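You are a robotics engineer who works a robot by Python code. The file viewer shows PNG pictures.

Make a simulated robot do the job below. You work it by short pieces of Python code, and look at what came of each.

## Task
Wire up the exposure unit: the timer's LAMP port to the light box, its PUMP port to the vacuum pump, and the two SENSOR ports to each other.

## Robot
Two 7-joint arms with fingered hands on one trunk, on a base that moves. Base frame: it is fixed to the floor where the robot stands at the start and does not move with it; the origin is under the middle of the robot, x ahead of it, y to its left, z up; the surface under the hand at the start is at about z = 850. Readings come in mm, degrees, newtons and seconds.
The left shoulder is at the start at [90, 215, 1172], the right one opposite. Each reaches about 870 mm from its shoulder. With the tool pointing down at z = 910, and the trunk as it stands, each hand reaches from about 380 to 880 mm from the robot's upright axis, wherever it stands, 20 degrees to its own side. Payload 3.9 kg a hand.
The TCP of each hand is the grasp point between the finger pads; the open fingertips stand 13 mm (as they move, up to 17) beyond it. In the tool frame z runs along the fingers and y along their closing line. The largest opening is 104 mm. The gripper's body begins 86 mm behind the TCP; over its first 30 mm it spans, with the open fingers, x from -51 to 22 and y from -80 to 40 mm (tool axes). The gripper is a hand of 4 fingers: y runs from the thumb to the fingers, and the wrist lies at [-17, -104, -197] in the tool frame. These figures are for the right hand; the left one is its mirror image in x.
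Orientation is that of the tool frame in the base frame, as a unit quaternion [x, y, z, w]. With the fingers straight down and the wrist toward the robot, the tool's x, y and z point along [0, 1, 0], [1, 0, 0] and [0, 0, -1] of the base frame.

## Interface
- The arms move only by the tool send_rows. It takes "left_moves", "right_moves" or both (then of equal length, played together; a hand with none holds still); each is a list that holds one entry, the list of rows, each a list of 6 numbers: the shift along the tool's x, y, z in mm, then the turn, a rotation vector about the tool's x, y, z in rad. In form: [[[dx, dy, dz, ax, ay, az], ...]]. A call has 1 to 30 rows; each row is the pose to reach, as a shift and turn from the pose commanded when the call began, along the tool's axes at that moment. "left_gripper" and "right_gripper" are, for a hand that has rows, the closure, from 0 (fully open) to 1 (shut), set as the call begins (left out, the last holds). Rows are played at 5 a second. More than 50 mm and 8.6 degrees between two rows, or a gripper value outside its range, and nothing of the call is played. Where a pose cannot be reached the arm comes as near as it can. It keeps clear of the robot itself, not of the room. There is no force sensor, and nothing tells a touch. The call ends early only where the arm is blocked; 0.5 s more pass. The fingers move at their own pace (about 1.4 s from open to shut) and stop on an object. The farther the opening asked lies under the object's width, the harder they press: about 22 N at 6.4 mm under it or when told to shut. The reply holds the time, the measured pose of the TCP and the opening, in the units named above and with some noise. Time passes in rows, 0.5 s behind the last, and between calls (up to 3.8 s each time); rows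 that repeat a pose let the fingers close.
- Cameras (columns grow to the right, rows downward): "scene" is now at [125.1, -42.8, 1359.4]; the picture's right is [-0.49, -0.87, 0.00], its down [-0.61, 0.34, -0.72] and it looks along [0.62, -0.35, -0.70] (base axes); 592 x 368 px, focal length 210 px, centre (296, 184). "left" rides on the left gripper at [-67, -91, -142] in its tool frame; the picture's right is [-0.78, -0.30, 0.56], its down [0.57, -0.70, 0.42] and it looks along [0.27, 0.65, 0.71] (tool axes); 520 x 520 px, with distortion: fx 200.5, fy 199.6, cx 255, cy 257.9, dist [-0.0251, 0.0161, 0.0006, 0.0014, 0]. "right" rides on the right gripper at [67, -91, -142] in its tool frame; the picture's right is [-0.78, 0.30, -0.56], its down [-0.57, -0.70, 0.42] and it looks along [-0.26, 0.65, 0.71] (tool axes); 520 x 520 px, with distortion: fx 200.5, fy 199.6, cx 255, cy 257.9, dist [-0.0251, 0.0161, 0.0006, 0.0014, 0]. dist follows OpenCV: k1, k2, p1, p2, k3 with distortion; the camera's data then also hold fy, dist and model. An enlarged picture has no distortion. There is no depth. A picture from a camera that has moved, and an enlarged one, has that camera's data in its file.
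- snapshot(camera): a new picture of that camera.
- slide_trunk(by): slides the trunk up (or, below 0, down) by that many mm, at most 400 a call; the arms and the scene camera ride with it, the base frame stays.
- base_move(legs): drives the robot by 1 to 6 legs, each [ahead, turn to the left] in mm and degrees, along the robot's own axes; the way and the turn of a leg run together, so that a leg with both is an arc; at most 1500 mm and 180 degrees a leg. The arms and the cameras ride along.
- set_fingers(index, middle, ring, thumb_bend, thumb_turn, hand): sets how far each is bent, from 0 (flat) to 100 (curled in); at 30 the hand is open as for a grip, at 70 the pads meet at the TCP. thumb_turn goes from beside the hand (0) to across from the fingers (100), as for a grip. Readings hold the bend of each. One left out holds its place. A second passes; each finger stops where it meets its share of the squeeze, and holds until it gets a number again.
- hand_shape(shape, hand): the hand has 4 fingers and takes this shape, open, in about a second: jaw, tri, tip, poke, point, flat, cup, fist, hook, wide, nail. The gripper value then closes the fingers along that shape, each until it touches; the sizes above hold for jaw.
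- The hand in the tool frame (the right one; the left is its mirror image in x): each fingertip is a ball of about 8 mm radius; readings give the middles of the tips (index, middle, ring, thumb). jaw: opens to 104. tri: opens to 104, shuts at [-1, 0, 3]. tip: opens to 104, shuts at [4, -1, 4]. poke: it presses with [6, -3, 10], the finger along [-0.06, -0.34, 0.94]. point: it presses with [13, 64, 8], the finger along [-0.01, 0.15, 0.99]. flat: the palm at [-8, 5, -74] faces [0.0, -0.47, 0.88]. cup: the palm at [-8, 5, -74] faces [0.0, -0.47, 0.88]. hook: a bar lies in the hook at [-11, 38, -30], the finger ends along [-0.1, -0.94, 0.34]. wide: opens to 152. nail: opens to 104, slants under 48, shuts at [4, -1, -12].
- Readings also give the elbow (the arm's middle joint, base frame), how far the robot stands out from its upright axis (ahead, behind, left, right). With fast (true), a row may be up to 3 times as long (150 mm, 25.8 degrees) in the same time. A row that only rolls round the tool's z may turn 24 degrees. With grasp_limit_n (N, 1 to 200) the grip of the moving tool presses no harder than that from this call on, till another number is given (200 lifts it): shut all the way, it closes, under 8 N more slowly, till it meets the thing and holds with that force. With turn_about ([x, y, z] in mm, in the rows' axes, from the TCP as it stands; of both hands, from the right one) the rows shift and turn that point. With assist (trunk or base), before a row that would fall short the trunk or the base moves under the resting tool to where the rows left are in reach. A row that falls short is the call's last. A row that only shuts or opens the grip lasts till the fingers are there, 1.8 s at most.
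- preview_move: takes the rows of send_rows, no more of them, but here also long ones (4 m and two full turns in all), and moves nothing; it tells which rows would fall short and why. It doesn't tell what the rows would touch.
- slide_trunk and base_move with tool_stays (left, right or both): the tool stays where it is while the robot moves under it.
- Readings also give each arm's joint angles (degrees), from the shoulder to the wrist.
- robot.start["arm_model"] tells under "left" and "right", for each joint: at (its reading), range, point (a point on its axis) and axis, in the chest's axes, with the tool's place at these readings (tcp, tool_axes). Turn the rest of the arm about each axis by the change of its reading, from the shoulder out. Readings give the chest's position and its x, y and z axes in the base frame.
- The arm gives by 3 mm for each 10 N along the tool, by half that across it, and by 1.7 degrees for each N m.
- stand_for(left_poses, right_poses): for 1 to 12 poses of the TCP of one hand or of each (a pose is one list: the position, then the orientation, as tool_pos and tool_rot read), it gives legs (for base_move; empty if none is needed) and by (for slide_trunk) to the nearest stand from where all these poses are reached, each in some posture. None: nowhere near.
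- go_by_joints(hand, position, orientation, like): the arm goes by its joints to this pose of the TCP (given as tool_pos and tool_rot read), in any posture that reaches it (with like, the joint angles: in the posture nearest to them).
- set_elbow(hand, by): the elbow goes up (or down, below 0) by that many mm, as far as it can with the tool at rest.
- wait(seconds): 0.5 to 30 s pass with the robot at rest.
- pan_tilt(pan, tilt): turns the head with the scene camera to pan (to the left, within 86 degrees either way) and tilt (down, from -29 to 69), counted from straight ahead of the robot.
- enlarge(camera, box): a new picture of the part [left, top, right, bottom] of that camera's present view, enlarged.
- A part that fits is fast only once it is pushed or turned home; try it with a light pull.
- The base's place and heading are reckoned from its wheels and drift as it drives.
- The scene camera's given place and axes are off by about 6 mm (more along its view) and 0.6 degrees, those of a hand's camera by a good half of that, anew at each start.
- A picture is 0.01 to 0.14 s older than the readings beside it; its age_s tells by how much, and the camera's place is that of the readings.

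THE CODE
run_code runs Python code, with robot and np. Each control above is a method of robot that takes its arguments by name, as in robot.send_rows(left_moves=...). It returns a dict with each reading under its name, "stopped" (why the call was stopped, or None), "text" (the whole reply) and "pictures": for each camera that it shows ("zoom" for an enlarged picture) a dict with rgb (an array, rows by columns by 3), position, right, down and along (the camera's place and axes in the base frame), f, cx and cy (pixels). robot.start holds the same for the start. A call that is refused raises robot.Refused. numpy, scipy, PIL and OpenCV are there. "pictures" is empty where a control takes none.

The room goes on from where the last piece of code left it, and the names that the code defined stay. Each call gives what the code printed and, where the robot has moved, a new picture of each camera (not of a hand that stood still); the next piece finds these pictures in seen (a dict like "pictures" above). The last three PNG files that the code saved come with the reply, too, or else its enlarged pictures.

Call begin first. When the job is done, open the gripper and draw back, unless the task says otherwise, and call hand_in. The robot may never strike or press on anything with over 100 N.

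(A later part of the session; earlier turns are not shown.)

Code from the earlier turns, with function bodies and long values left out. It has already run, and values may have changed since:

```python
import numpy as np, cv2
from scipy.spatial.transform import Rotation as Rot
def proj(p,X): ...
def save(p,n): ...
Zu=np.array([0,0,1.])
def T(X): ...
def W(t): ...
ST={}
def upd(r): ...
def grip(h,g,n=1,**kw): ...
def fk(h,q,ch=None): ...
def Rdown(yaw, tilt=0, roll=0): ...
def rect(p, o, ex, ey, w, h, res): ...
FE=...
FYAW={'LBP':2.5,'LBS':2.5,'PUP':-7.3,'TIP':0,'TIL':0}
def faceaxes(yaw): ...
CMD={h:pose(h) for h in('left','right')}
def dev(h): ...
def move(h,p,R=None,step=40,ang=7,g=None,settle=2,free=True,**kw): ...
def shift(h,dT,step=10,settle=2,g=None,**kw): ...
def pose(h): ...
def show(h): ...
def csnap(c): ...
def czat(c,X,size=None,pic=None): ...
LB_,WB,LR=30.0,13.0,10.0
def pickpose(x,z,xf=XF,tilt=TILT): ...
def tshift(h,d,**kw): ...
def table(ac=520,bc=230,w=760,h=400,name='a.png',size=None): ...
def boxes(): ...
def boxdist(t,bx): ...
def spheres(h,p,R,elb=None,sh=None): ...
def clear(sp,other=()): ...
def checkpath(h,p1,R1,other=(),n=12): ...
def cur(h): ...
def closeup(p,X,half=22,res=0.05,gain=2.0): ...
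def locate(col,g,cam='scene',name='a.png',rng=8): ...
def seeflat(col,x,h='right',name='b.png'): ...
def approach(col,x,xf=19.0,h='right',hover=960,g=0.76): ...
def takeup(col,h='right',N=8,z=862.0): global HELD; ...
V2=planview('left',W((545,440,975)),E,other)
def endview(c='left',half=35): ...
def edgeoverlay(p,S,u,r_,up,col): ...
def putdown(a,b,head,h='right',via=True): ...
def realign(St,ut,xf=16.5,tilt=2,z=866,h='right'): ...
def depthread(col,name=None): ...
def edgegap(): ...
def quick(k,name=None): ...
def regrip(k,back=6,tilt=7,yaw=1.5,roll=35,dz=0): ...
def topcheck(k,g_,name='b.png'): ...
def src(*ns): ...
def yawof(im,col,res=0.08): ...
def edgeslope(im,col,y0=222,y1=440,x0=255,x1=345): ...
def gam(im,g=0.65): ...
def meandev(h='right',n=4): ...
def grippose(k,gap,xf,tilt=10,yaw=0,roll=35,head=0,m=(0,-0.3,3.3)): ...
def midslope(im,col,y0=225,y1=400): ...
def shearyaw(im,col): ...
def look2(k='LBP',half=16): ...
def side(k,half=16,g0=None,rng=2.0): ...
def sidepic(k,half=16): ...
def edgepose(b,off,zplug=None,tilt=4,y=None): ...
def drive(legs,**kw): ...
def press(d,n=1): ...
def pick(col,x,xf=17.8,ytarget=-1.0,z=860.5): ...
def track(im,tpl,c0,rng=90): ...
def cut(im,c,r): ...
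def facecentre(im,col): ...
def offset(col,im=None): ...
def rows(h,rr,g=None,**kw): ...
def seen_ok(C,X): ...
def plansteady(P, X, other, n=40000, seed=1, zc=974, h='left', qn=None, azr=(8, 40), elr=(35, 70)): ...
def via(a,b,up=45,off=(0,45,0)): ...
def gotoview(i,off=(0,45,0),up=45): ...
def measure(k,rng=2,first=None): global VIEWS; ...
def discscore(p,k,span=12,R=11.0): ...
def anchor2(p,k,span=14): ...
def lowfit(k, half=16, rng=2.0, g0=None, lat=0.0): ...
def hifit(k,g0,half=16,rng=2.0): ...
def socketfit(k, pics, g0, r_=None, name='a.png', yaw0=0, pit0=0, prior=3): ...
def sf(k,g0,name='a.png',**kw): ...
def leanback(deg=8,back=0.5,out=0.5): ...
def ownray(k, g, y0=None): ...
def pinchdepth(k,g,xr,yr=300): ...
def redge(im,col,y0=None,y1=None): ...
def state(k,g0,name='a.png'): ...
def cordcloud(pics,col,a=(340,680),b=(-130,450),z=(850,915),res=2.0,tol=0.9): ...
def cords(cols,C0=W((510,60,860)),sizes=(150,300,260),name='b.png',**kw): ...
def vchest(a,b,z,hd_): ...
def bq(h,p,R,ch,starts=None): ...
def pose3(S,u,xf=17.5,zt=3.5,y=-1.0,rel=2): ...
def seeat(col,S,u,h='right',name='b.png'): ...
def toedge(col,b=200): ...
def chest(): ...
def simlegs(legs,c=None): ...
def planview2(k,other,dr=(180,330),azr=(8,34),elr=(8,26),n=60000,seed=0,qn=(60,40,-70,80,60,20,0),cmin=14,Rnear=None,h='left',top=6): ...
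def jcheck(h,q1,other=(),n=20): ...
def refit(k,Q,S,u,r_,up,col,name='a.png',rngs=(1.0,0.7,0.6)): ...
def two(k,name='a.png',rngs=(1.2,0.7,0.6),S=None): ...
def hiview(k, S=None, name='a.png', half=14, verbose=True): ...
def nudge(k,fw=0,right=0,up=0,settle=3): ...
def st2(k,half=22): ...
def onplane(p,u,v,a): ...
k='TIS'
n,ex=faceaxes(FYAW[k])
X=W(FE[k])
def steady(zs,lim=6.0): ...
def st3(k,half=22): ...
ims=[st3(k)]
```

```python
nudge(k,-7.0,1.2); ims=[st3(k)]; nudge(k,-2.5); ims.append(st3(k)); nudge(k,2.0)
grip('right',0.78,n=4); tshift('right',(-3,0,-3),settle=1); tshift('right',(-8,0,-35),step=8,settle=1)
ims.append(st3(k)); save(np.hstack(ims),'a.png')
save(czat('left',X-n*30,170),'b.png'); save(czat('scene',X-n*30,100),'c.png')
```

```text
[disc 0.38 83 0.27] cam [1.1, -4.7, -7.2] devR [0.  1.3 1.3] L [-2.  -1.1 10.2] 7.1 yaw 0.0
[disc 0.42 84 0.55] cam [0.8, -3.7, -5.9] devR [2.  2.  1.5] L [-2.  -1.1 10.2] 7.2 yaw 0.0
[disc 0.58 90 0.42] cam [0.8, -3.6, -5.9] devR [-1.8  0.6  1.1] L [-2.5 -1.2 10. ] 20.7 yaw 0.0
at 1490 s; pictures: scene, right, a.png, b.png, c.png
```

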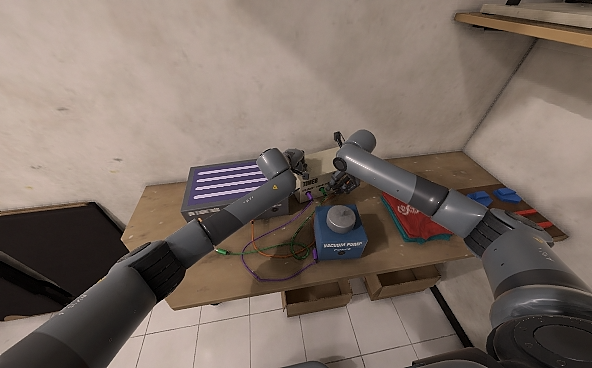

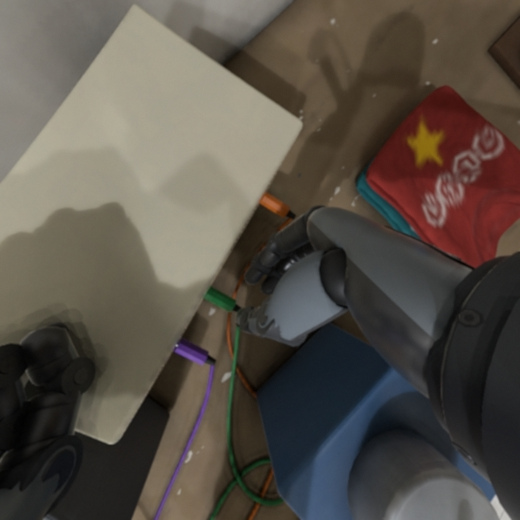

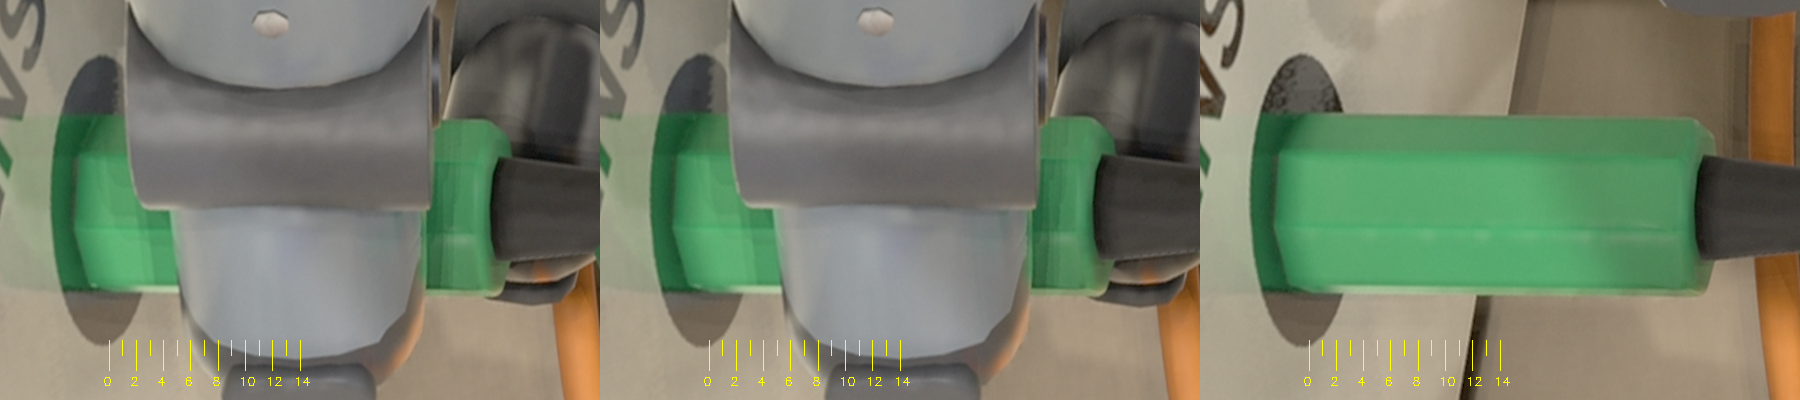

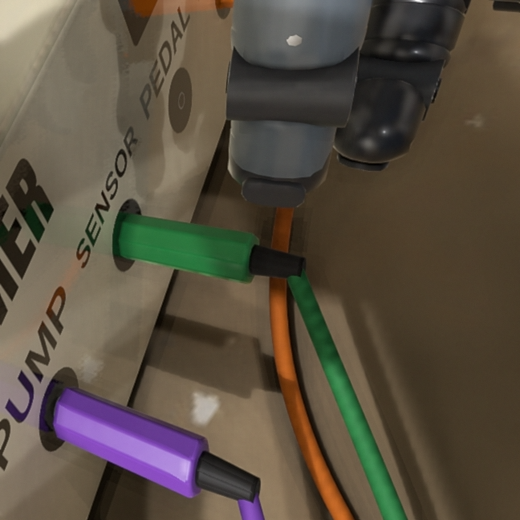

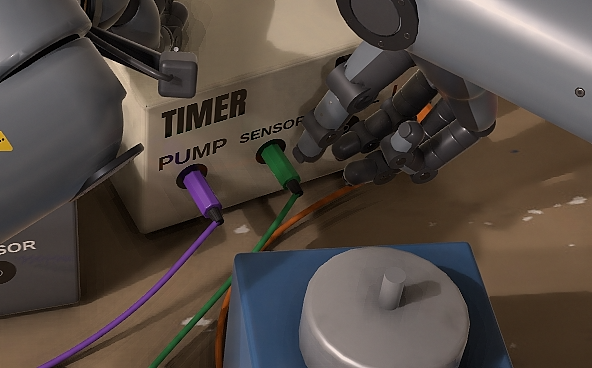

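```python
p,R=CMD['right']; move('right',p+W((-10,-20,100)),R,step=20,settle=1)
def flush(k,cam='left',half=22,anch=True):
    n,ex=faceaxes(FYAW[k]); X=W(FE[k]); p=czat(cam,X-n*14); q=anchor2(p,k) if anch else p
    d=X-q['position']; d/=np.linalg.norm(d); e2=np.cross(d,n); e2/=np.linalg.norm(e2); e2*=-np.sign(e2[2])
    im=rect(q,X-n*14,-n,e2,2*half,2*half,half/300); im=np.clip(255*(im/255.)**0.6*1.1,0,255).astype(np.uint8)[:600,:600].copy()
    for gp in list(range(0,11))+[30]:
        x=int(300+(gp-14)/(half/300)); cv2.line(im,(x,440),(x,470 if gp%2==0 else 455),(255,255,0),1)
        if gp%2==0: cv2.putText(im,str(gp),(x-6,485),0,0.4,(255,255,0),1)
    cv2.putText(im,k,(500,130),0,0.7,(255,255,0),2); print(k,'ray.n %.2f'%(d@n))
    return im[100:500]
save(np.hstack([flush('TIP'),flush('TIS'),flush('TIL')]),'a.png'); save(czat('left',W(FE['TIP'])-n*5,50),'b.png')
```

```text
[disc 0.61 92 0.53] TIP ray.n 0.37
[disc 0.59 90 0.50] TIS ray.n 0.34
[disc 0.34 90 0.48] TIL ray.n 0.25
at 1492 s; pictures: scene, right, a.png, b.png
```

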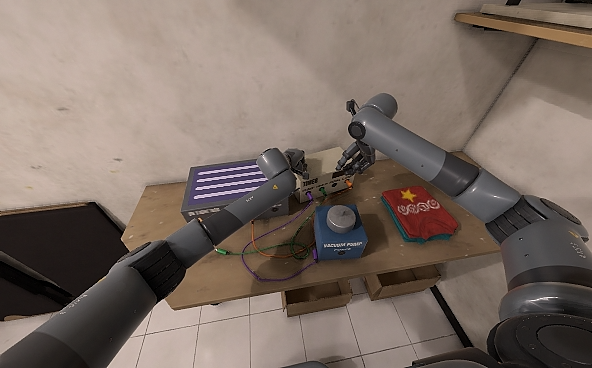

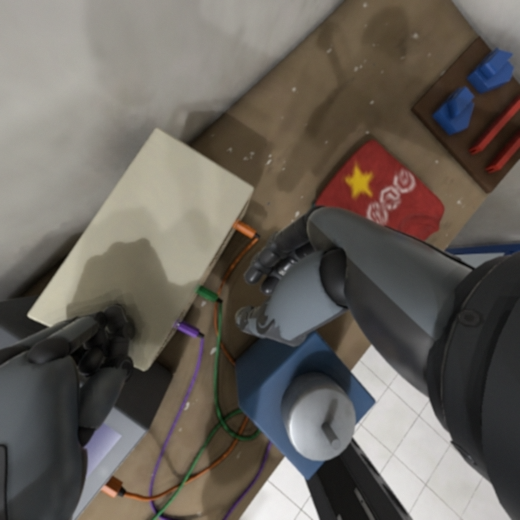

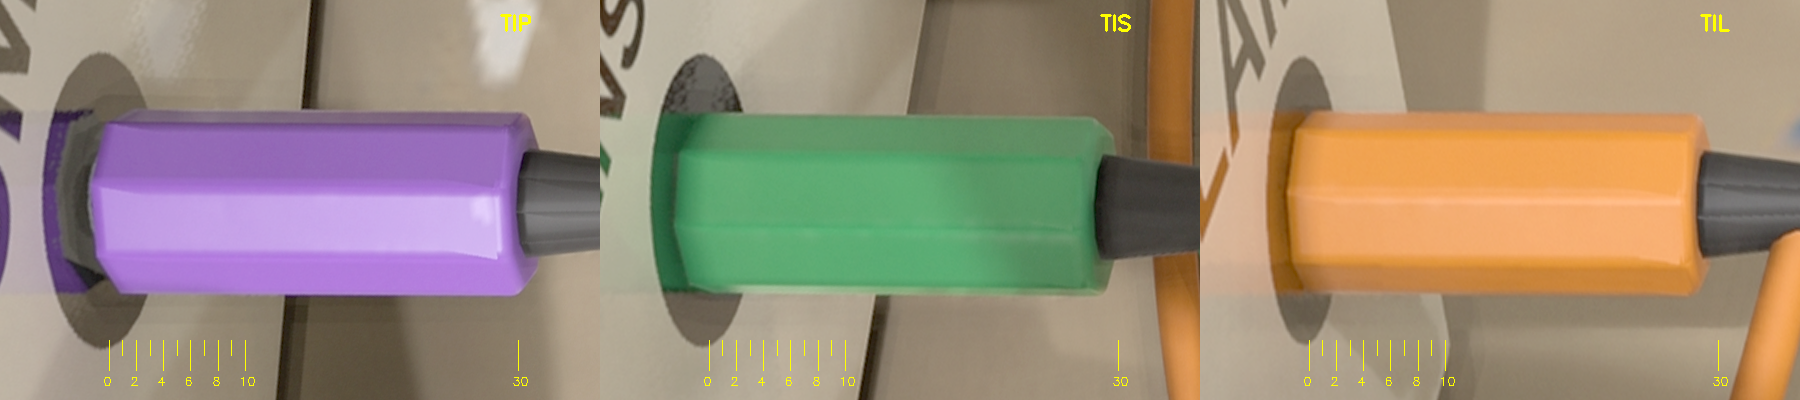

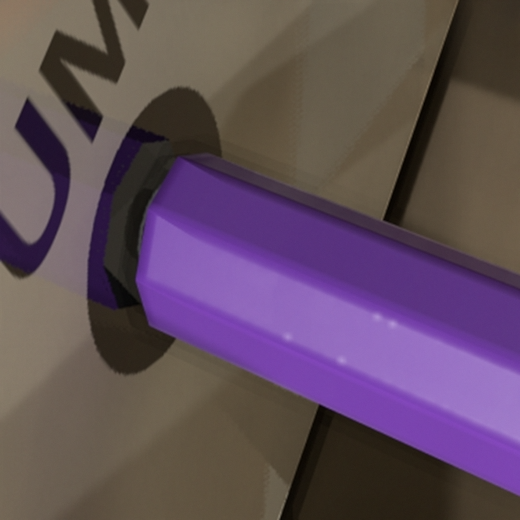

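```python
pl,Rl=CMD['left']; move('left',np.r_[pl[:2],1000],Rl,step=10,settle=1)
k='TIP'; n,ex=faceaxes(FYAW[k]); X=W(FE[k]); print(LR)
RP=Rdown(FYAW[k]-90-5,0,20)@Rot.from_euler('y',8,degrees=True).as_matrix(); tipI=np.array([7.3,1.2,2.7])
def pushpose(d): return X-n*d-RP@tipI
pP=pushpose(50); e,m_,qP=bq('right',pP,RP,None); print(T(pP),e,m_,qP); oth=spheres('right',pP,RP,fk('right',qP)[2][3])
print([round(min(boxdist(T(c),b)-r for b in boxes())) for c,r in oth])
for dn,off in ((85,5),(95,15)):
    P=X+n*dn-ex*off; P[2]=974; print('P',T(P)); o_=plansteady(P,X,oth,n=40000,qn=[70,20,-70,60,40,-40,50],elr=(30,75),azr=(2,40))
    if dn==85: oS1=o_
    else: oS2=o_
```

```text
10.0
[592.7 -75.4 900.4] 0.002947694220563329 23.50032815694769 [ 54.6  50.8 -69.4 101.3  54.4 -89.8 148.5]
[7, -8, 20, 45, 66, 77, 88, 56, 66, 102, 143, 182]
P [730.9 -40.4 974. ]
47
[745.6 -21.4 961.6] z [0.3, -0.29, -0.91] y [0.48, -0.78, 0.41] [ 65.  16. -60.  55.  77. -25. -21.] [ 47.  36.   6.  51. 193.]
[741.9 -22.1 958.9] z [0.22, -0.34, -0.91] y [0.58, -0.71, 0.4] [ 64.  16. -60.  55.  76. -25. -13.] [ 43.  33.   7.  53. 195.]
[745.5 -20.5 962.4] z [0.25, -0.24, -0.94] y [0.47, -0.82, 0.33] [ 67.  13. -56.  50.  78. -32. -26.] [ 54.  34.   4.  53. 200.]
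[743.6 -20.4 961.2] z [0.26, -0.26, -0.93] y [0.53, -0.76, 0.36] [ 67.  17. -64.  56.  74. -25. -11.] [ 50.  31.   7.  54. 196.]
[750.1 -24.1 963. ] z [0.38, -0.37, -0.85] y [0.34, -0.8, 0.5] [ 60.  12. -45.  52.  84. -28. -48.] [ 36.  38.   3.  44. 187.]
P [738.5 -28.5 974. ]
51
[751.2  -8.5 961.2] z [0.26, -0.26, -0.93] y [0.53, -0.76, 0.36] [ 66.  16. -60.  54.  76. -27. -17.] [ 50.  39.   2.  52. 201.]
[746.1  -9.5 958.1] z [0.21, -0.33, -0.92] y [0.67, -0.64, 0.38] [ 67.  20. -70.  58.  70. -20.   8.] [ 43.  30.   5.  54. 199.]
[755.9  -6.1 967.7] z [0.39, -0.11, -0.91] y [0.42, -0.86, 0.29] [ 73.  20. -76.  57.  69. -22.  -9.] [ 62.  34.   5.  51. 196.]
[757.8  -7.2 968.4] z [0.51, -0.18, -0.84] y [0.37, -0.83, 0.41] [ 71.  23. -86.  58.  32.  -6.  30.] [ 36.  33.   8.  45. 182.]
[757.7  -8.2 967. ] z [0.51, -0.24, -0.83] y [0.38, -0.8, 0.46] [ 68.  22. -83.  57.  30.  -3.  31.] [ 31.  37.   7.  43. 181.]
at 1494 s; pictures: scene, left
```

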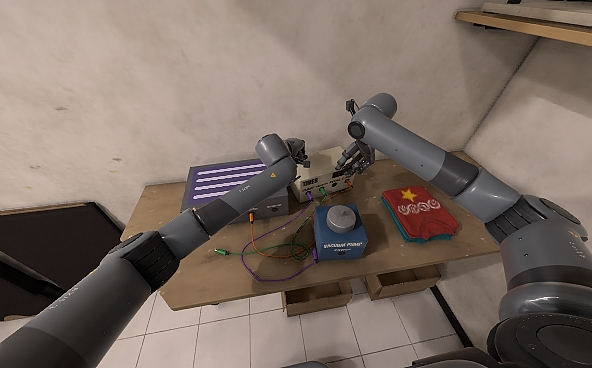

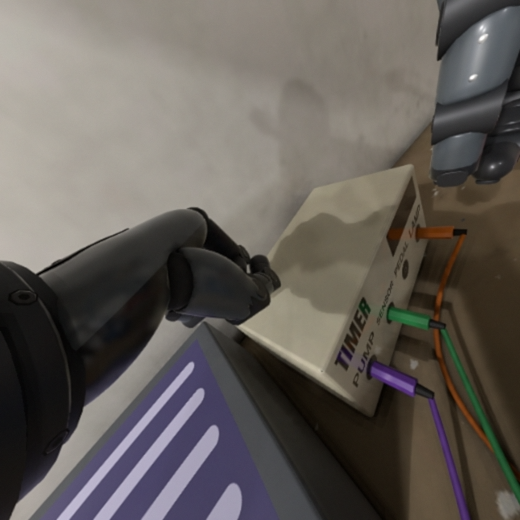

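```python
RP=Rdown(FYAW[k]-90-2,0,20)@Rot.from_euler('y',2,degrees=True).as_matrix()
pP=pushpose(48); e,m_,qP=bq('right',pP,RP,None); print(T(pP),e,m_,qP); oth=spheres('right',pP,RP,fk('right',qP)[2][3])
print([round(min(boxdist(T(c),b)-r for b in boxes())) for c,r in oth])
for o in oS1[:5]+oS2[:5]:
    sp=spheres('left',o[1],o[2],fk('left',o[3])[2][3]); print(T(o[1]),np.round(clear(sp[2:],oth)),np.round(clear(sp[:2],oth)[1]),np.round(o[6:]))
for d in (48,58):
    print([ (c,round(boxdist(T(pushpose(d)+RP@np.array(c)),boxes()[2]),1)) for c in [(-51,38,-60),(-51,38,-90),(-51,0,-90),(-41,-5,-62),(-30,-40,-100)]])
```

```text
[594.9 -75.6 901.1] 0.004869175970425936 26.591791341977284 [ 61.3  50.5 -74.9  97.1  62.7 -88.4 141.5]
[14, 3, 34, 59, 78, 72, 81, 70, 77, 109, 151, 187]
[745.6 -21.4 961.6] [47. 23.] 19.0 [  6.  51. 193.]
[741.9 -22.1 958.9] [43. 26.] 22.0 [  7.  53. 195.]
[745.5 -20.5 962.4] [54. 22.] 19.0 [  4.  53. 200.]
[743.6 -20.4 961.2] [50. 20.] 18.0 [  7.  54. 196.]
[750.1 -24.1 963. ] [36. 31.] 21.0 [  3.  44. 187.]
[751.2  -8.5 961.2] [50. 34.] 29.0 [  2.  52. 201.]
[746.1  -9.5 958.1] [43. 30.] 31.0 [  5.  54. 199.]
[755.9  -6.1 967.7] [62. 19.] 18.0 [  5.  51. 196.]
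[757.8  -7.2 968.4] [36. 20.] 16.0 [  8.  45. 182.]
[757.7  -8.2 967. ] [31. 26.] 20.0 [  7.  43. 181.]
[((-51, 38, -60), np.float64(29.1)), ((-51, 38, -90), np.float64(32.2)), ((-51, 0, -90), np.float64(29.2)), ((-41, -5, -62), np.float64(26.4)), ((-30, -40, -100), np.float64(53.6))]
[((-51, 38, -60), np.float64(19.7)), ((-51, 38, -90), np.float64(23.2)), ((-51, 0, -90), np.float64(23.6)), ((-41, -5, -62), np.float64(17.0)), ((-30, -40, -100), np.float64(49.1))]
at 1494 s; pictures: none, as the robot has not moved
```

```python
STD=oS1[1]; print(checkpath('left',STD[1]+Zu*32,STD[2],cur('right')))
move('left',STD[1]+Zu*32,STD[2],step=15,ang=4,settle=1); steady((976,970,966,963,960,958,956,954,952,950),lim=6.5)
pP=pushpose(60); c=checkpath('right',pP+Zu*95,RP,cur('left')); print(c)
grip('right',1.0,n=6,grasp_limit_n=200); print(ST['right_fingertips'])
if c[1]>15 and c[3]<1:
    move('right',pP+Zu*95,RP,step=15,ang=4,settle=0); print(checkpath('right',pP,RP,cur('left'))); move('right',pP+Zu*25,RP,step=10,settle=2)
show('right'); save(czat('left',X-n*35,160),'a.png')
```

```text
[  6. 107.  36.   0.]
976 [ 0.9  0.6 -0.5] R [ 1.  -0.9 -0.7]
970 [1.3 1.1 0.2] R [ 1.  -0.9 -0.8]
966 [ 0.9  1.9 -0.1] R [ 0.9 -1.  -0.7]
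963 [0.1 3.2 0.9] R [ 1.  -0.1 -0.5]
dev left [1.3 0.6 4.1] [-0.3  0.2 -0.4]
960 [1.3 0.6 4.1] R [ 0.8 -0.6 -0.8]
dev left [-0.5  1.1  6. ] [-0.5  0.2 -0.4]
958 [-0.5  1.1  6. ] R [-0.3 -0.3 -0. ]
dev left [-0.8  1.2  7.9] [-0.6  0.1 -0.3]
956 [-0.8  1.2  7.9] R [-0.6  0.   0.2]
[35. 71.  5.  0.]
[[7.1, 6.3, 4.2], [-10.4, 1.7, 3.6], [-29.7, -5.3, -61.7], [-0.3, -2.0, 2.4]]
[-8. 29. 10.  0.]
right T [580.8 -77.2 925.1] x [0.984, 0.174, 0.034] z [-0.028, 0.343, -0.939] w 0.0 q [51.4, 48.9, -60.2, 101.2, 55.8, -98.6, 138.1] elb [ 302.5 -297.4 1157.5]
at 1512 s; pictures: scene, right, left, a.png
```

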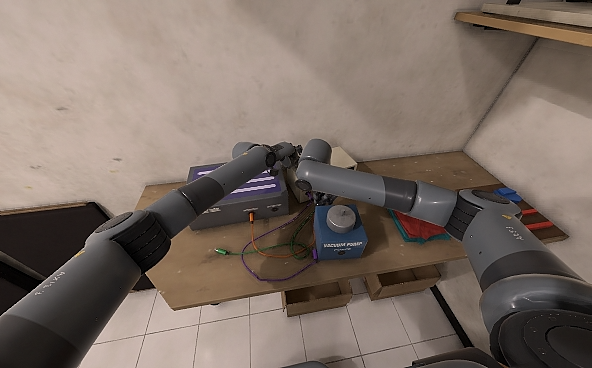

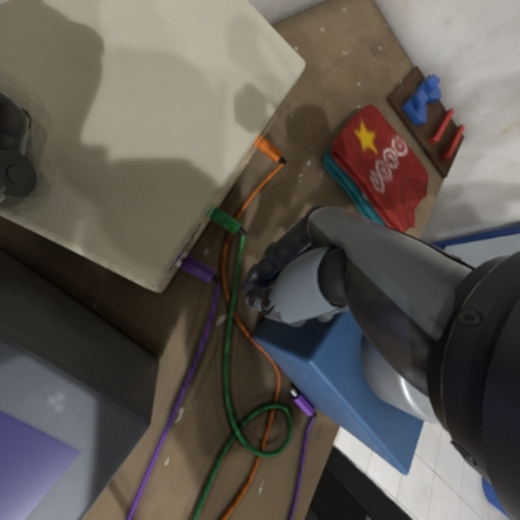

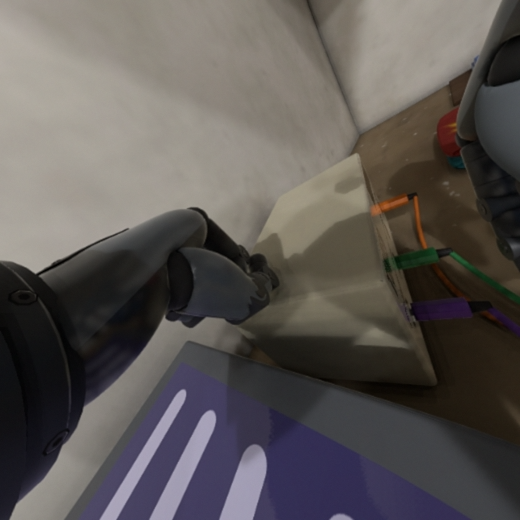

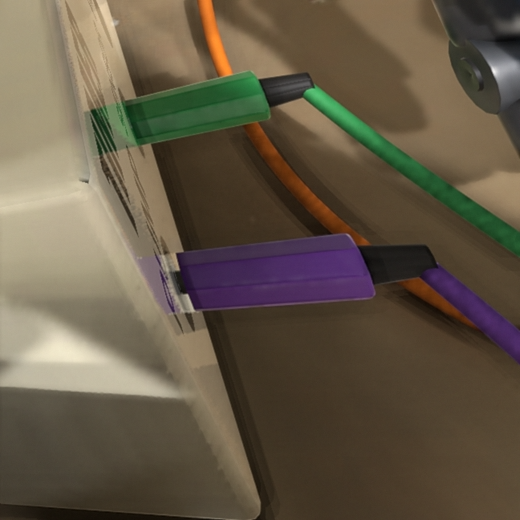

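```python
tipI=np.array([7.1,6.3,4.2]); move('right',pushpose(55)+ex*1.0+Zu*12,RP,step=6,settle=0); move('right',pushpose(55)+ex*1.0,RP,step=4,settle=3); print(dev('right'),ST['right_fingertips'])
pl_=czat('left',X-n*35,130); pr_=czat('right',X-n*45,90)
def mark(p,P,r=8):
    im=p['rgb'].copy()
    for Q,c in P:
        u,v=proj(p,Q); rr=r*p['f']/((Q-p['position'])@p['along']); cv2.circle(im,(int(u),int(v)),int(rr) if c else 3,(255,255,0),1)
    return im
pp,R=pose('right'); I=pp+R@np.array(ST['right_fingertips'][0]); print('tip rel',[(round(float((I-X)@v),1)) for v in (n,ex,Zu)])
save(np.hstack([mark(p,[(I,1),(X-n*41.4,0)]) for p in (pl_,pr_)]),'a.png')
```

```text
(array([-0.5, -0.3,  0. ]), array([ 0.1, -0. ,  0. ])) [[6.8, 6.6, 5.4], [-11.6, 0.9, 2.9], [-30.6, -6.3, -61.7], [-0.4, -0.5, 1.8]]
tip rel [-56.1, 1.1, -1.2]
at 1519 s; pictures: scene, right, a.png
```

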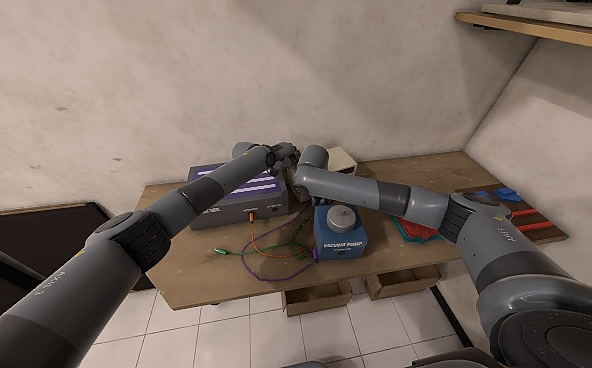

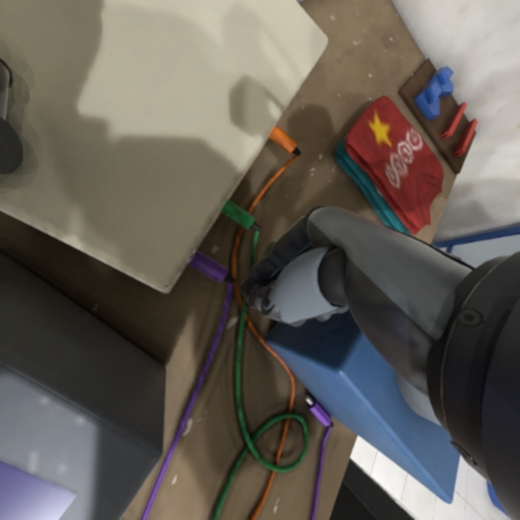

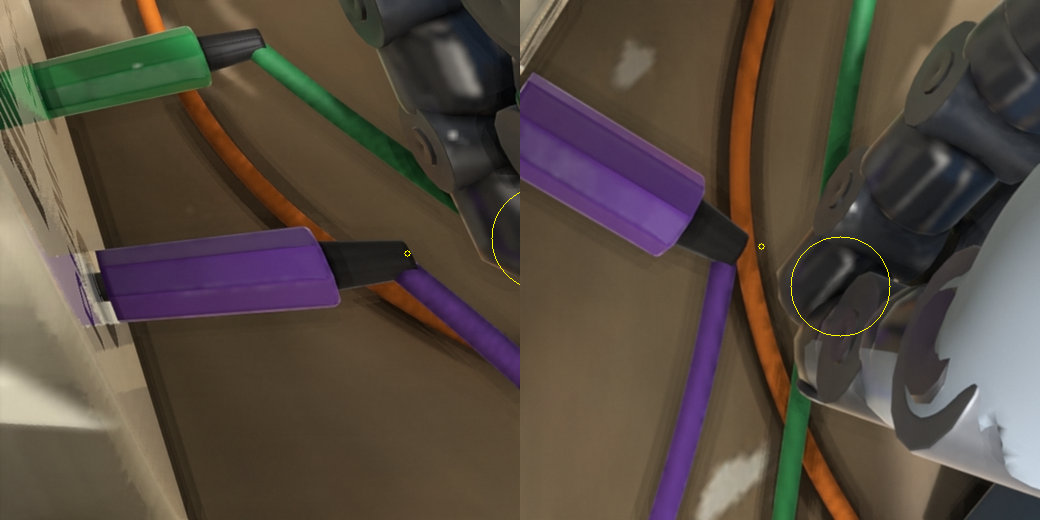

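```python
def gapview(k,half=26):
    n,ex=faceaxes(FYAW[k]); X=W(FE[k]); q=czat('left',X-n*22,110)
    d=X-q['position']; d/=np.linalg.norm(d); e2=np.cross(d,n); e2/=np.linalg.norm(e2); e2*=-np.sign(e2[2])
    im=rect(q,X-n*22,-n,e2,66,26,0.07); print('devR',dev('right')[0],'L',dev('left')[0],ST['right_fingertips'][0])
    return np.clip(255*(im/255.)**0.6*1.1,0,255).astype(np.uint8)
nudge(k,4,-2.5,0,settle=1); nudge(k,4); ims=[gapview(k)]
for i in range(3):
    nudge(k,1.5); ims.append(gapview(k))
save(np.vstack([np.hstack(ims[:2]),np.hstack(ims[2:])]),'a.png'); save(czat('right',X-n*40,90),'b.png')
```

```text
devR [ 0.5 -0.6  0.7] L [0.1 1.9 7.4] [6.3, 8.4, 4.7]
devR [-1.3 -1.4  0.2] L [0.  1.8 7.4] [6.3, 8.4, 4.7]
devR [-1.7 -1.6 -1.1] L [-0.3  0.8  7.4] [6.3, 8.4, 4.7]
devR [-1.8 -1.  -0.6] L [-0.5  0.7  7.4] [6.3, 8.4, 4.7]
at 1532 s; pictures: scene, right, a.png, b.png
```

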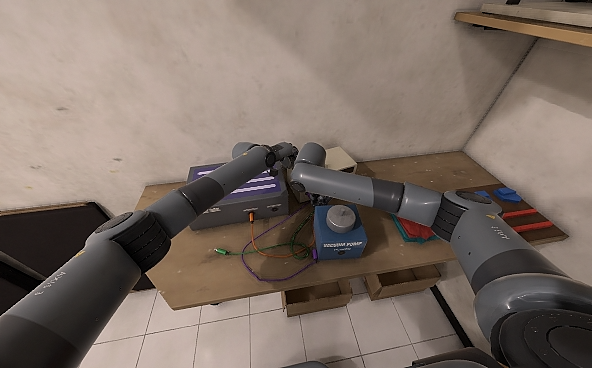

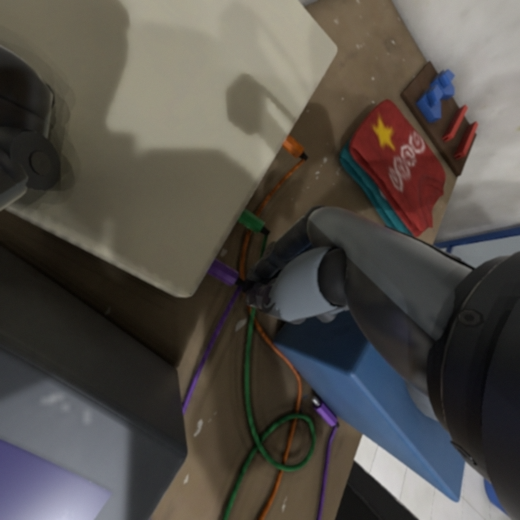

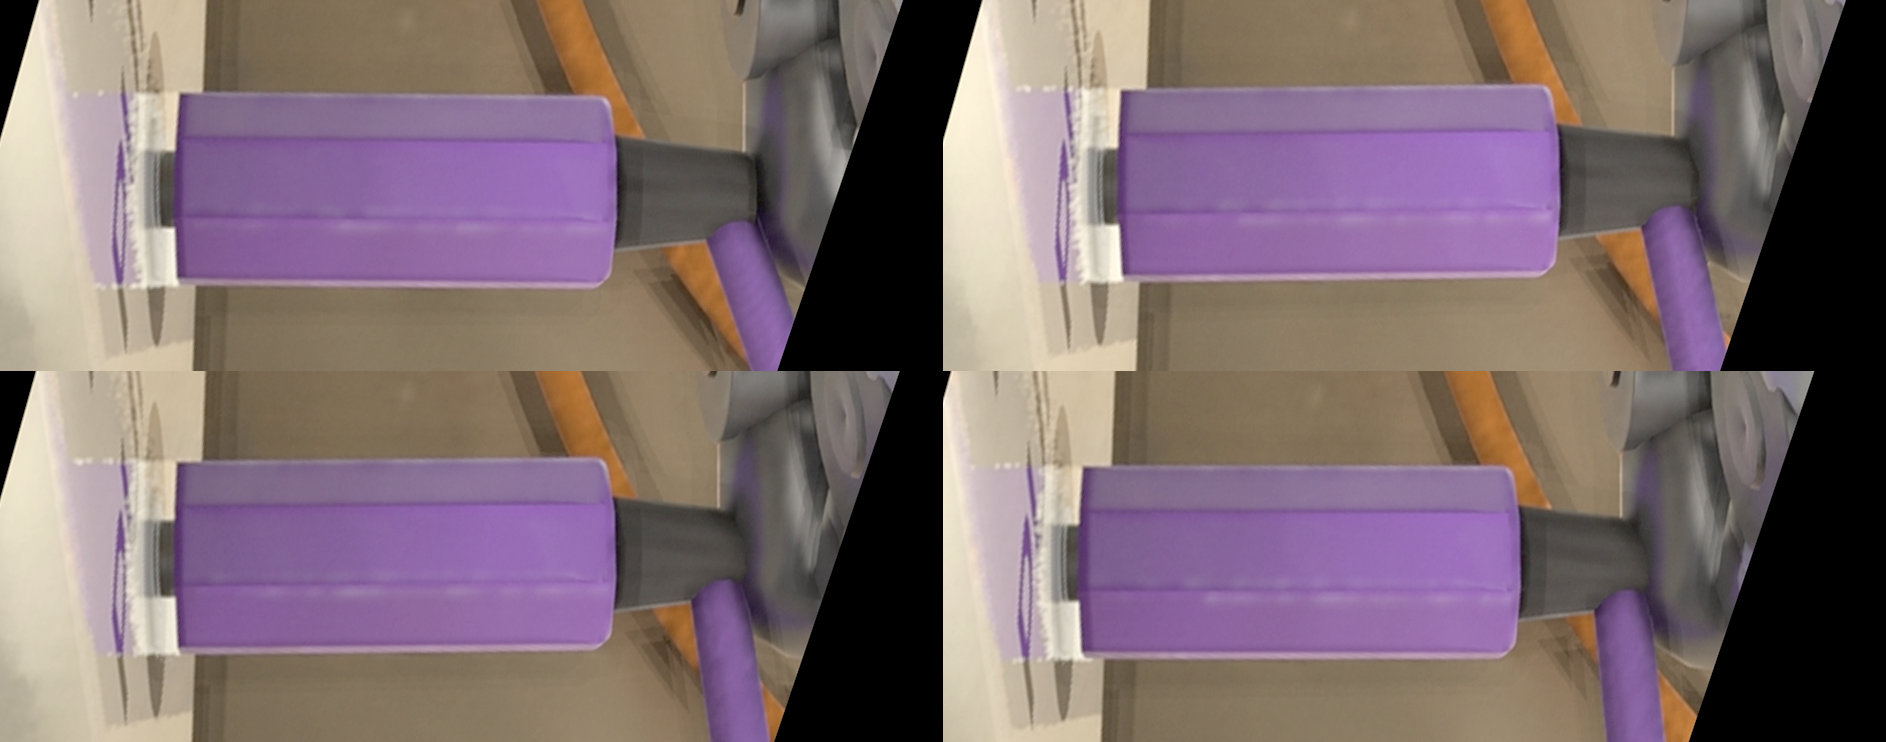

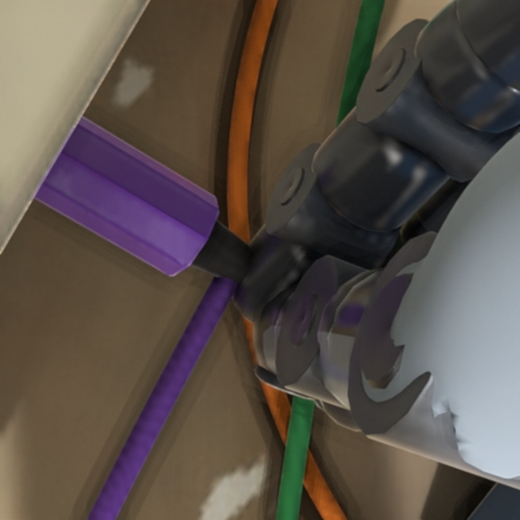

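```python
ims=[]
for i in range(4):
    nudge(k,1.2); ims.append(gapview(k))
    if dev('right')[0][0]<-5.5: break
while len(ims)<4: ims.append(ims[-1]*0)
save(np.vstack([np.hstack(ims[:2]),np.hstack(ims[2:])]),'a.png')
```

```text
dev right [-4.4 -1.5 -0.8] [-0.   0.3 -0.1]
devR [-4.4 -1.5 -0.8] L [-0.6  0.6  7.5] [6.3, 8.4, 4.7]
devR [-3.2 -0.7 -0.5] L [-0.9  0.9  8. ] [6.3, 8.4, 4.7]
dev right [-4.1 -1.2 -1. ] [-0.   0.4 -0. ]
devR [-4.1 -1.2 -1. ] L [-1.6  1.2  7.6] [7.3, 7.1, 4.2]
dev right [-5.1 -1.7 -1.4] [-0.   0.4 -0.1]
devR [-5.1 -1.7 -1.4] L [-1.8  1.1  7.6] [7.3, 7.1, 4.2]
at 1541 s; pictures: scene, a.png
```

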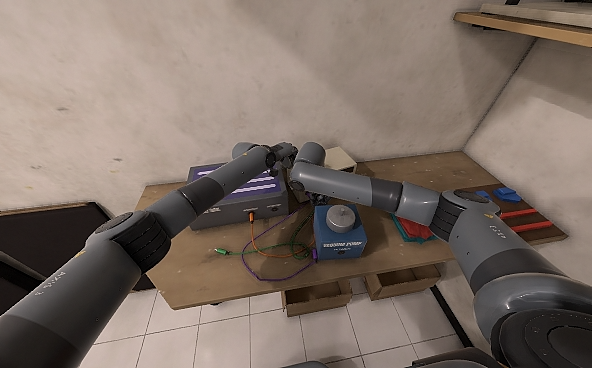

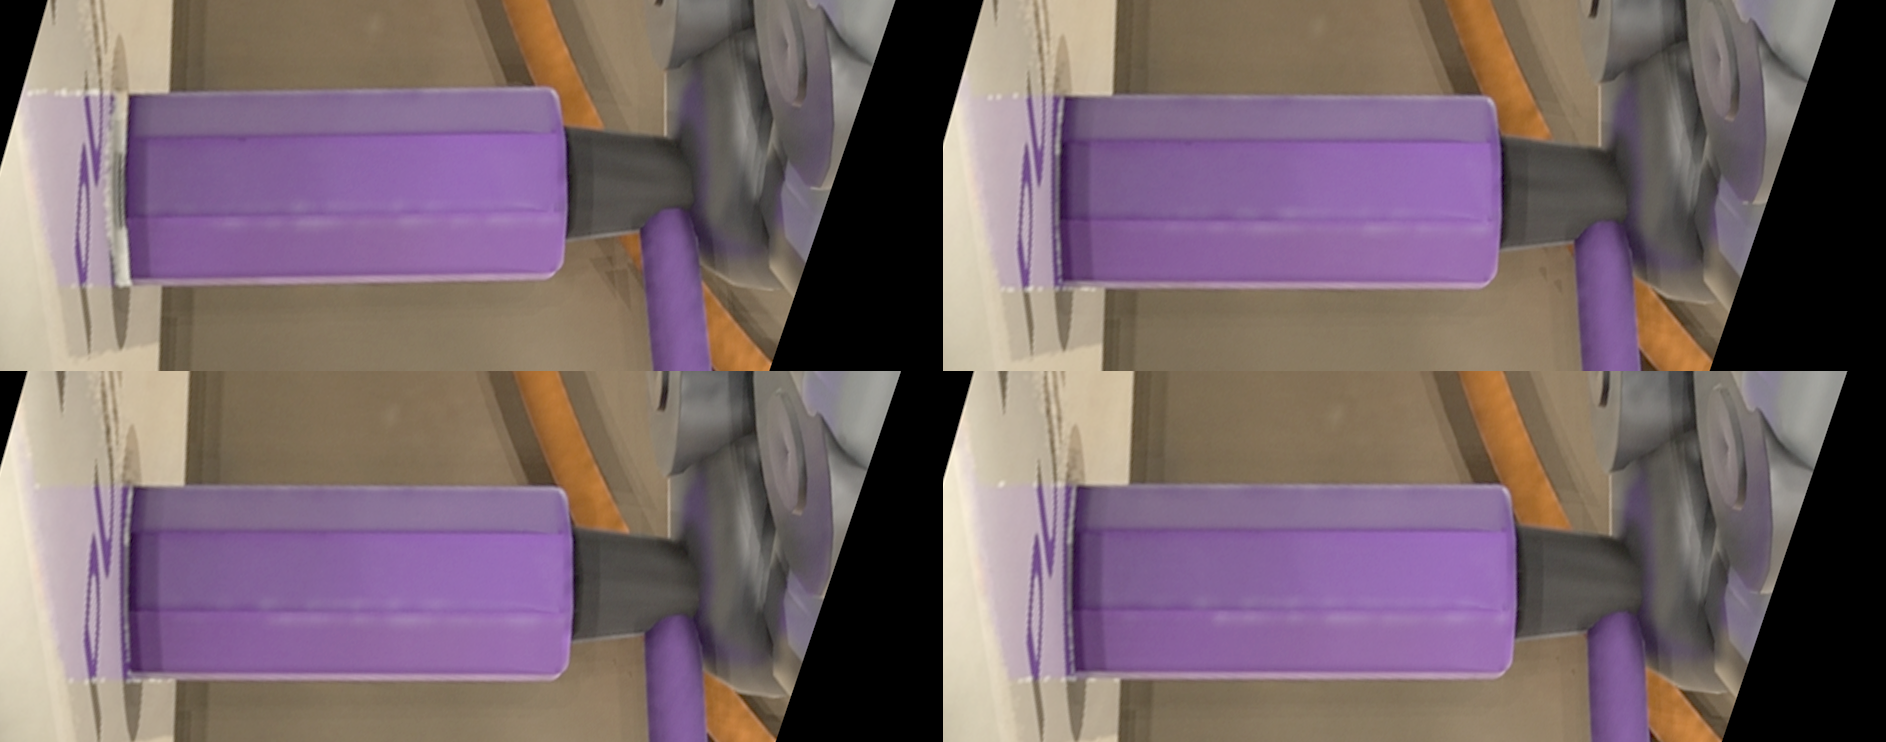

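```python
nudge(k,-16,settle=2); ims=[gapview(k)]
p,R=CMD['right']; move('right',p+W((-4,-10,40)),R,step=10,settle=0); move('right',p+W((-10,-50,130)),R,step=20,settle=1); upd(robot.wait(seconds=3))
ims.append(gapview(k)); save(np.hstack(ims),'a.png')
pl,Rl=CMD['left']; move('left',np.r_[pl[:2],1000],Rl,step=10,settle=1); save(czat('left',W(FE['TIS'])-n*20,200),'b.png')
```

```text
devR [ 0.3  0.2 -0.8] L [-1.7 -0.3  8.1] [6.6, 8.8, 4.7]
devR [ 0.3  0.6 -0. ] L [-1.7 -0.4  8.1] [6.6, 8.8, 4.7]
at 1558 s; pictures: scene, right, left, a.png, b.png
```

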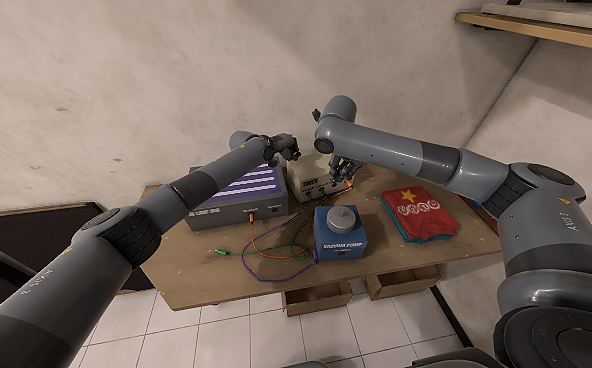

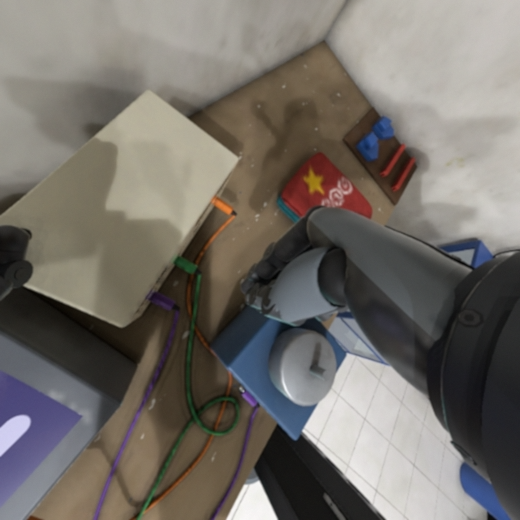

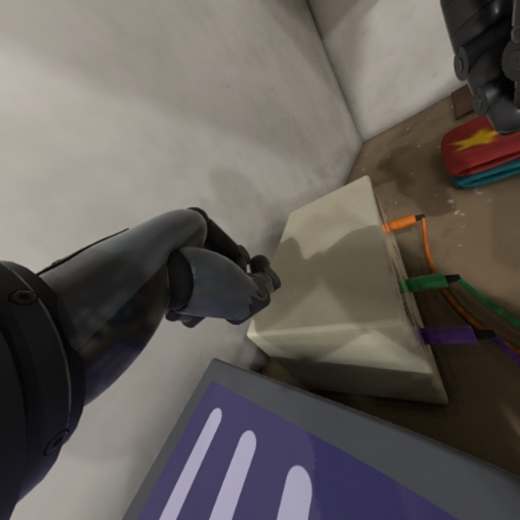

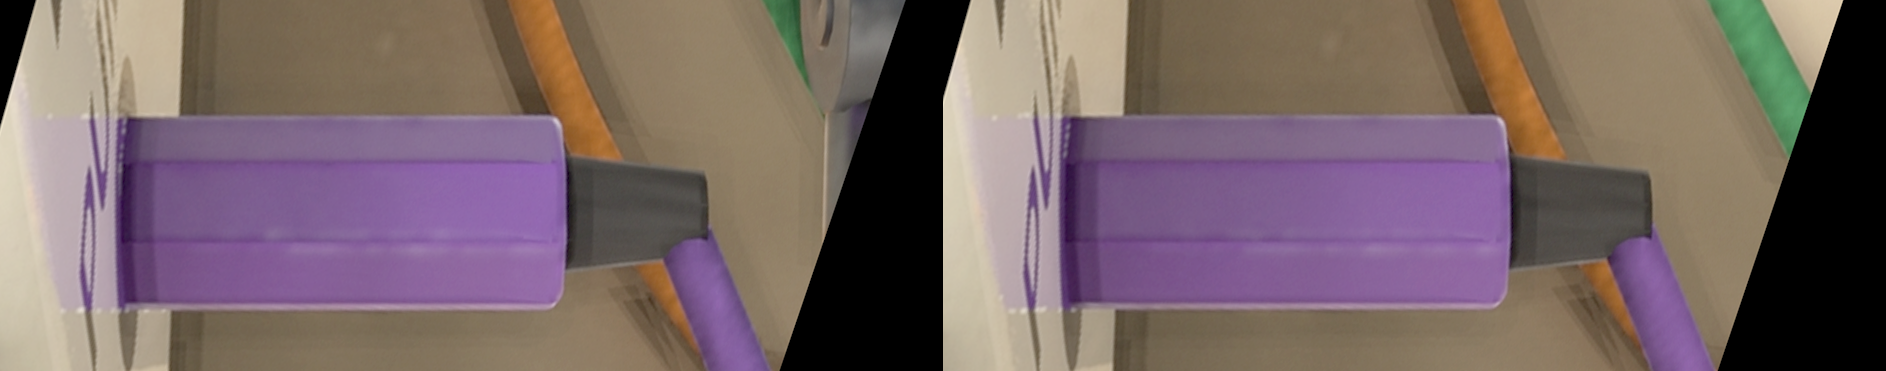

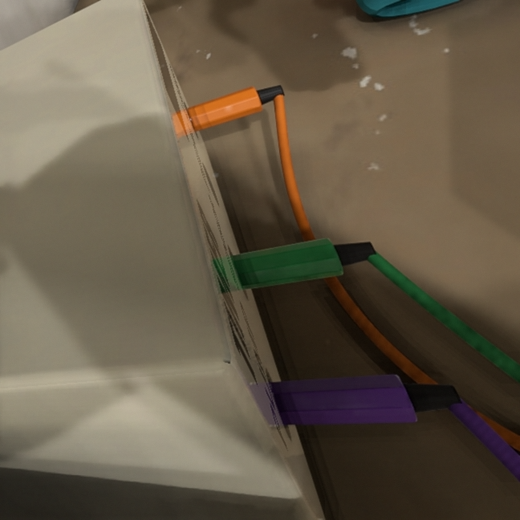

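```python
pl,Rl=CMD['left']; print(T(csnap('left')['position']))
pp=pl+W((-55,230,20)); print(checkpath('left',pp,Rl,cur('right'))); move('left',pl+Zu*25,Rl,step=20,settle=0); move('left',pp,Rl,step=30,settle=2); print(T(csnap('left')['position']))
save(gapview('LBP'),'a.png'); upd(robot.pan_tilt(pan=15,tilt=50)); table(470,200,560,300,name='b.png')
```

```text
[ 608.7   47.8 1096.7]
[ 19. 118.  46.   0.]
[ 556.4  278.3 1117.2]
devR [ 3.4  0.  -1.3] L [0.1 0.  1.5] [6.6, 9.1, 5.2]
at 1569 s; pictures: scene, left, a.png, b.png
```

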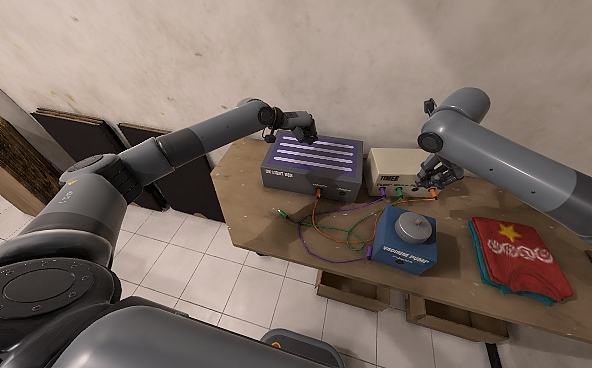

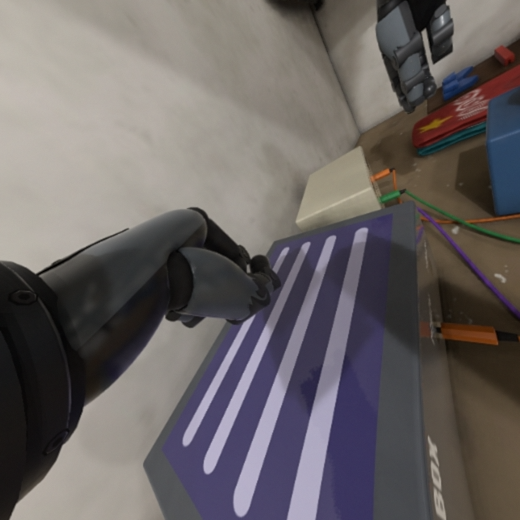

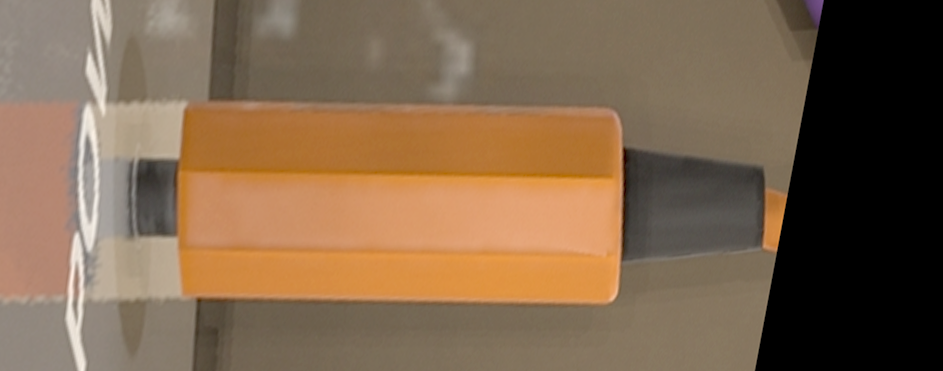

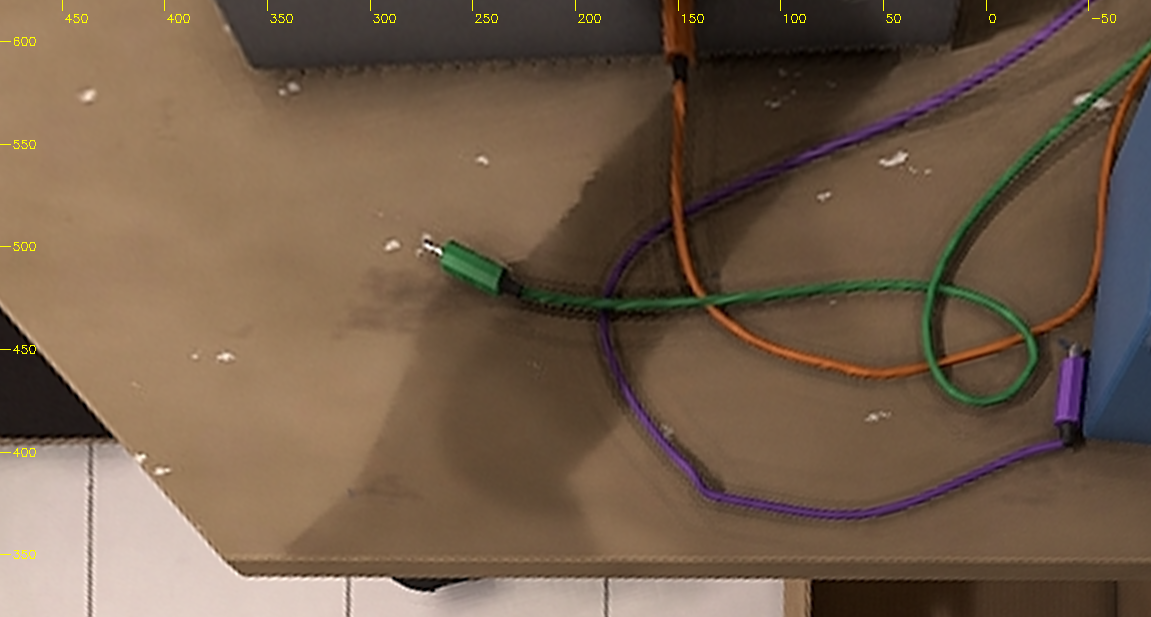

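```python
def grip_pose(k,gap,roll=35,lean=9,xf=17.8,y=-1.2,z=4.7):
    n,ex=faceaxes(FYAW[k]); R=Rdown(FYAW[k]-90,0,roll)@Rot.from_euler('y',lean,degrees=True).as_matrix()
    return W(FE[k])-n*(gap+xf)-R@np.array([0,y,z]),R
xg2=locate('green',(497,266,66),'scene',name=None)
FE['PUP']=np.array([440.,-113,898.4]); FYAW['PUP']=-7.1
PS={'LBP':('right',*grip_pose('LBP',3)),'LBS':('right',*grip_pose('LBS',25,lean=2)),'pick2':('right',*pickpose(xg2,861,17.5,2)),'edge200':('right',*edgepose(200,0,tilt=2)[:2]),'PUP':('right',*grip_pose('PUP',25,lean=2)),'V2':('left',V2[2][1],V2[2][2])}
for a,b,z,h_ in [(1,91,1256,0),(1,91,1256,-15),(1,91,1300,-15),(1,170,1256,-10),(1,220,1256,-10),(1,254,1256,-15)]:
    ch=vchest(a,b,z,h_); print((a,b,z,h_),{k_:(lambda r:round(r[1]) if r[0]<1 else -round(r[0]))(bq(*v,ch)) for k_,v in PS.items()})
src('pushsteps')
```

```text
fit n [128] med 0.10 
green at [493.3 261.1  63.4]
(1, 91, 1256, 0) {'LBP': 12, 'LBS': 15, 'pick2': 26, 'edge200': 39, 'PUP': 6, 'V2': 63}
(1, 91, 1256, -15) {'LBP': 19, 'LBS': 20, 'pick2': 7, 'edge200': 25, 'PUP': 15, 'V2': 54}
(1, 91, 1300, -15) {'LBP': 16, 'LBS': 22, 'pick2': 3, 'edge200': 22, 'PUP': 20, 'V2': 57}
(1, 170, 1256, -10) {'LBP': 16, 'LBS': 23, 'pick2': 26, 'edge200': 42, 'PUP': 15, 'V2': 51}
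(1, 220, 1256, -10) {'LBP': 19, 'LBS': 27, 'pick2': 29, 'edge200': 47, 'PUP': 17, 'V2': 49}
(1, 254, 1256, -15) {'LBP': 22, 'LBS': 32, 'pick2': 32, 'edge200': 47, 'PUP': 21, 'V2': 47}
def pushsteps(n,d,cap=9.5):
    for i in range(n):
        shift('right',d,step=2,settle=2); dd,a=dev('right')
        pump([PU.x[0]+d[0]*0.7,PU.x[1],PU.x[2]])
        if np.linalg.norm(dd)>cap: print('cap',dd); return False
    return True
at 1572 s; pictures: 3144_zoom.png
```

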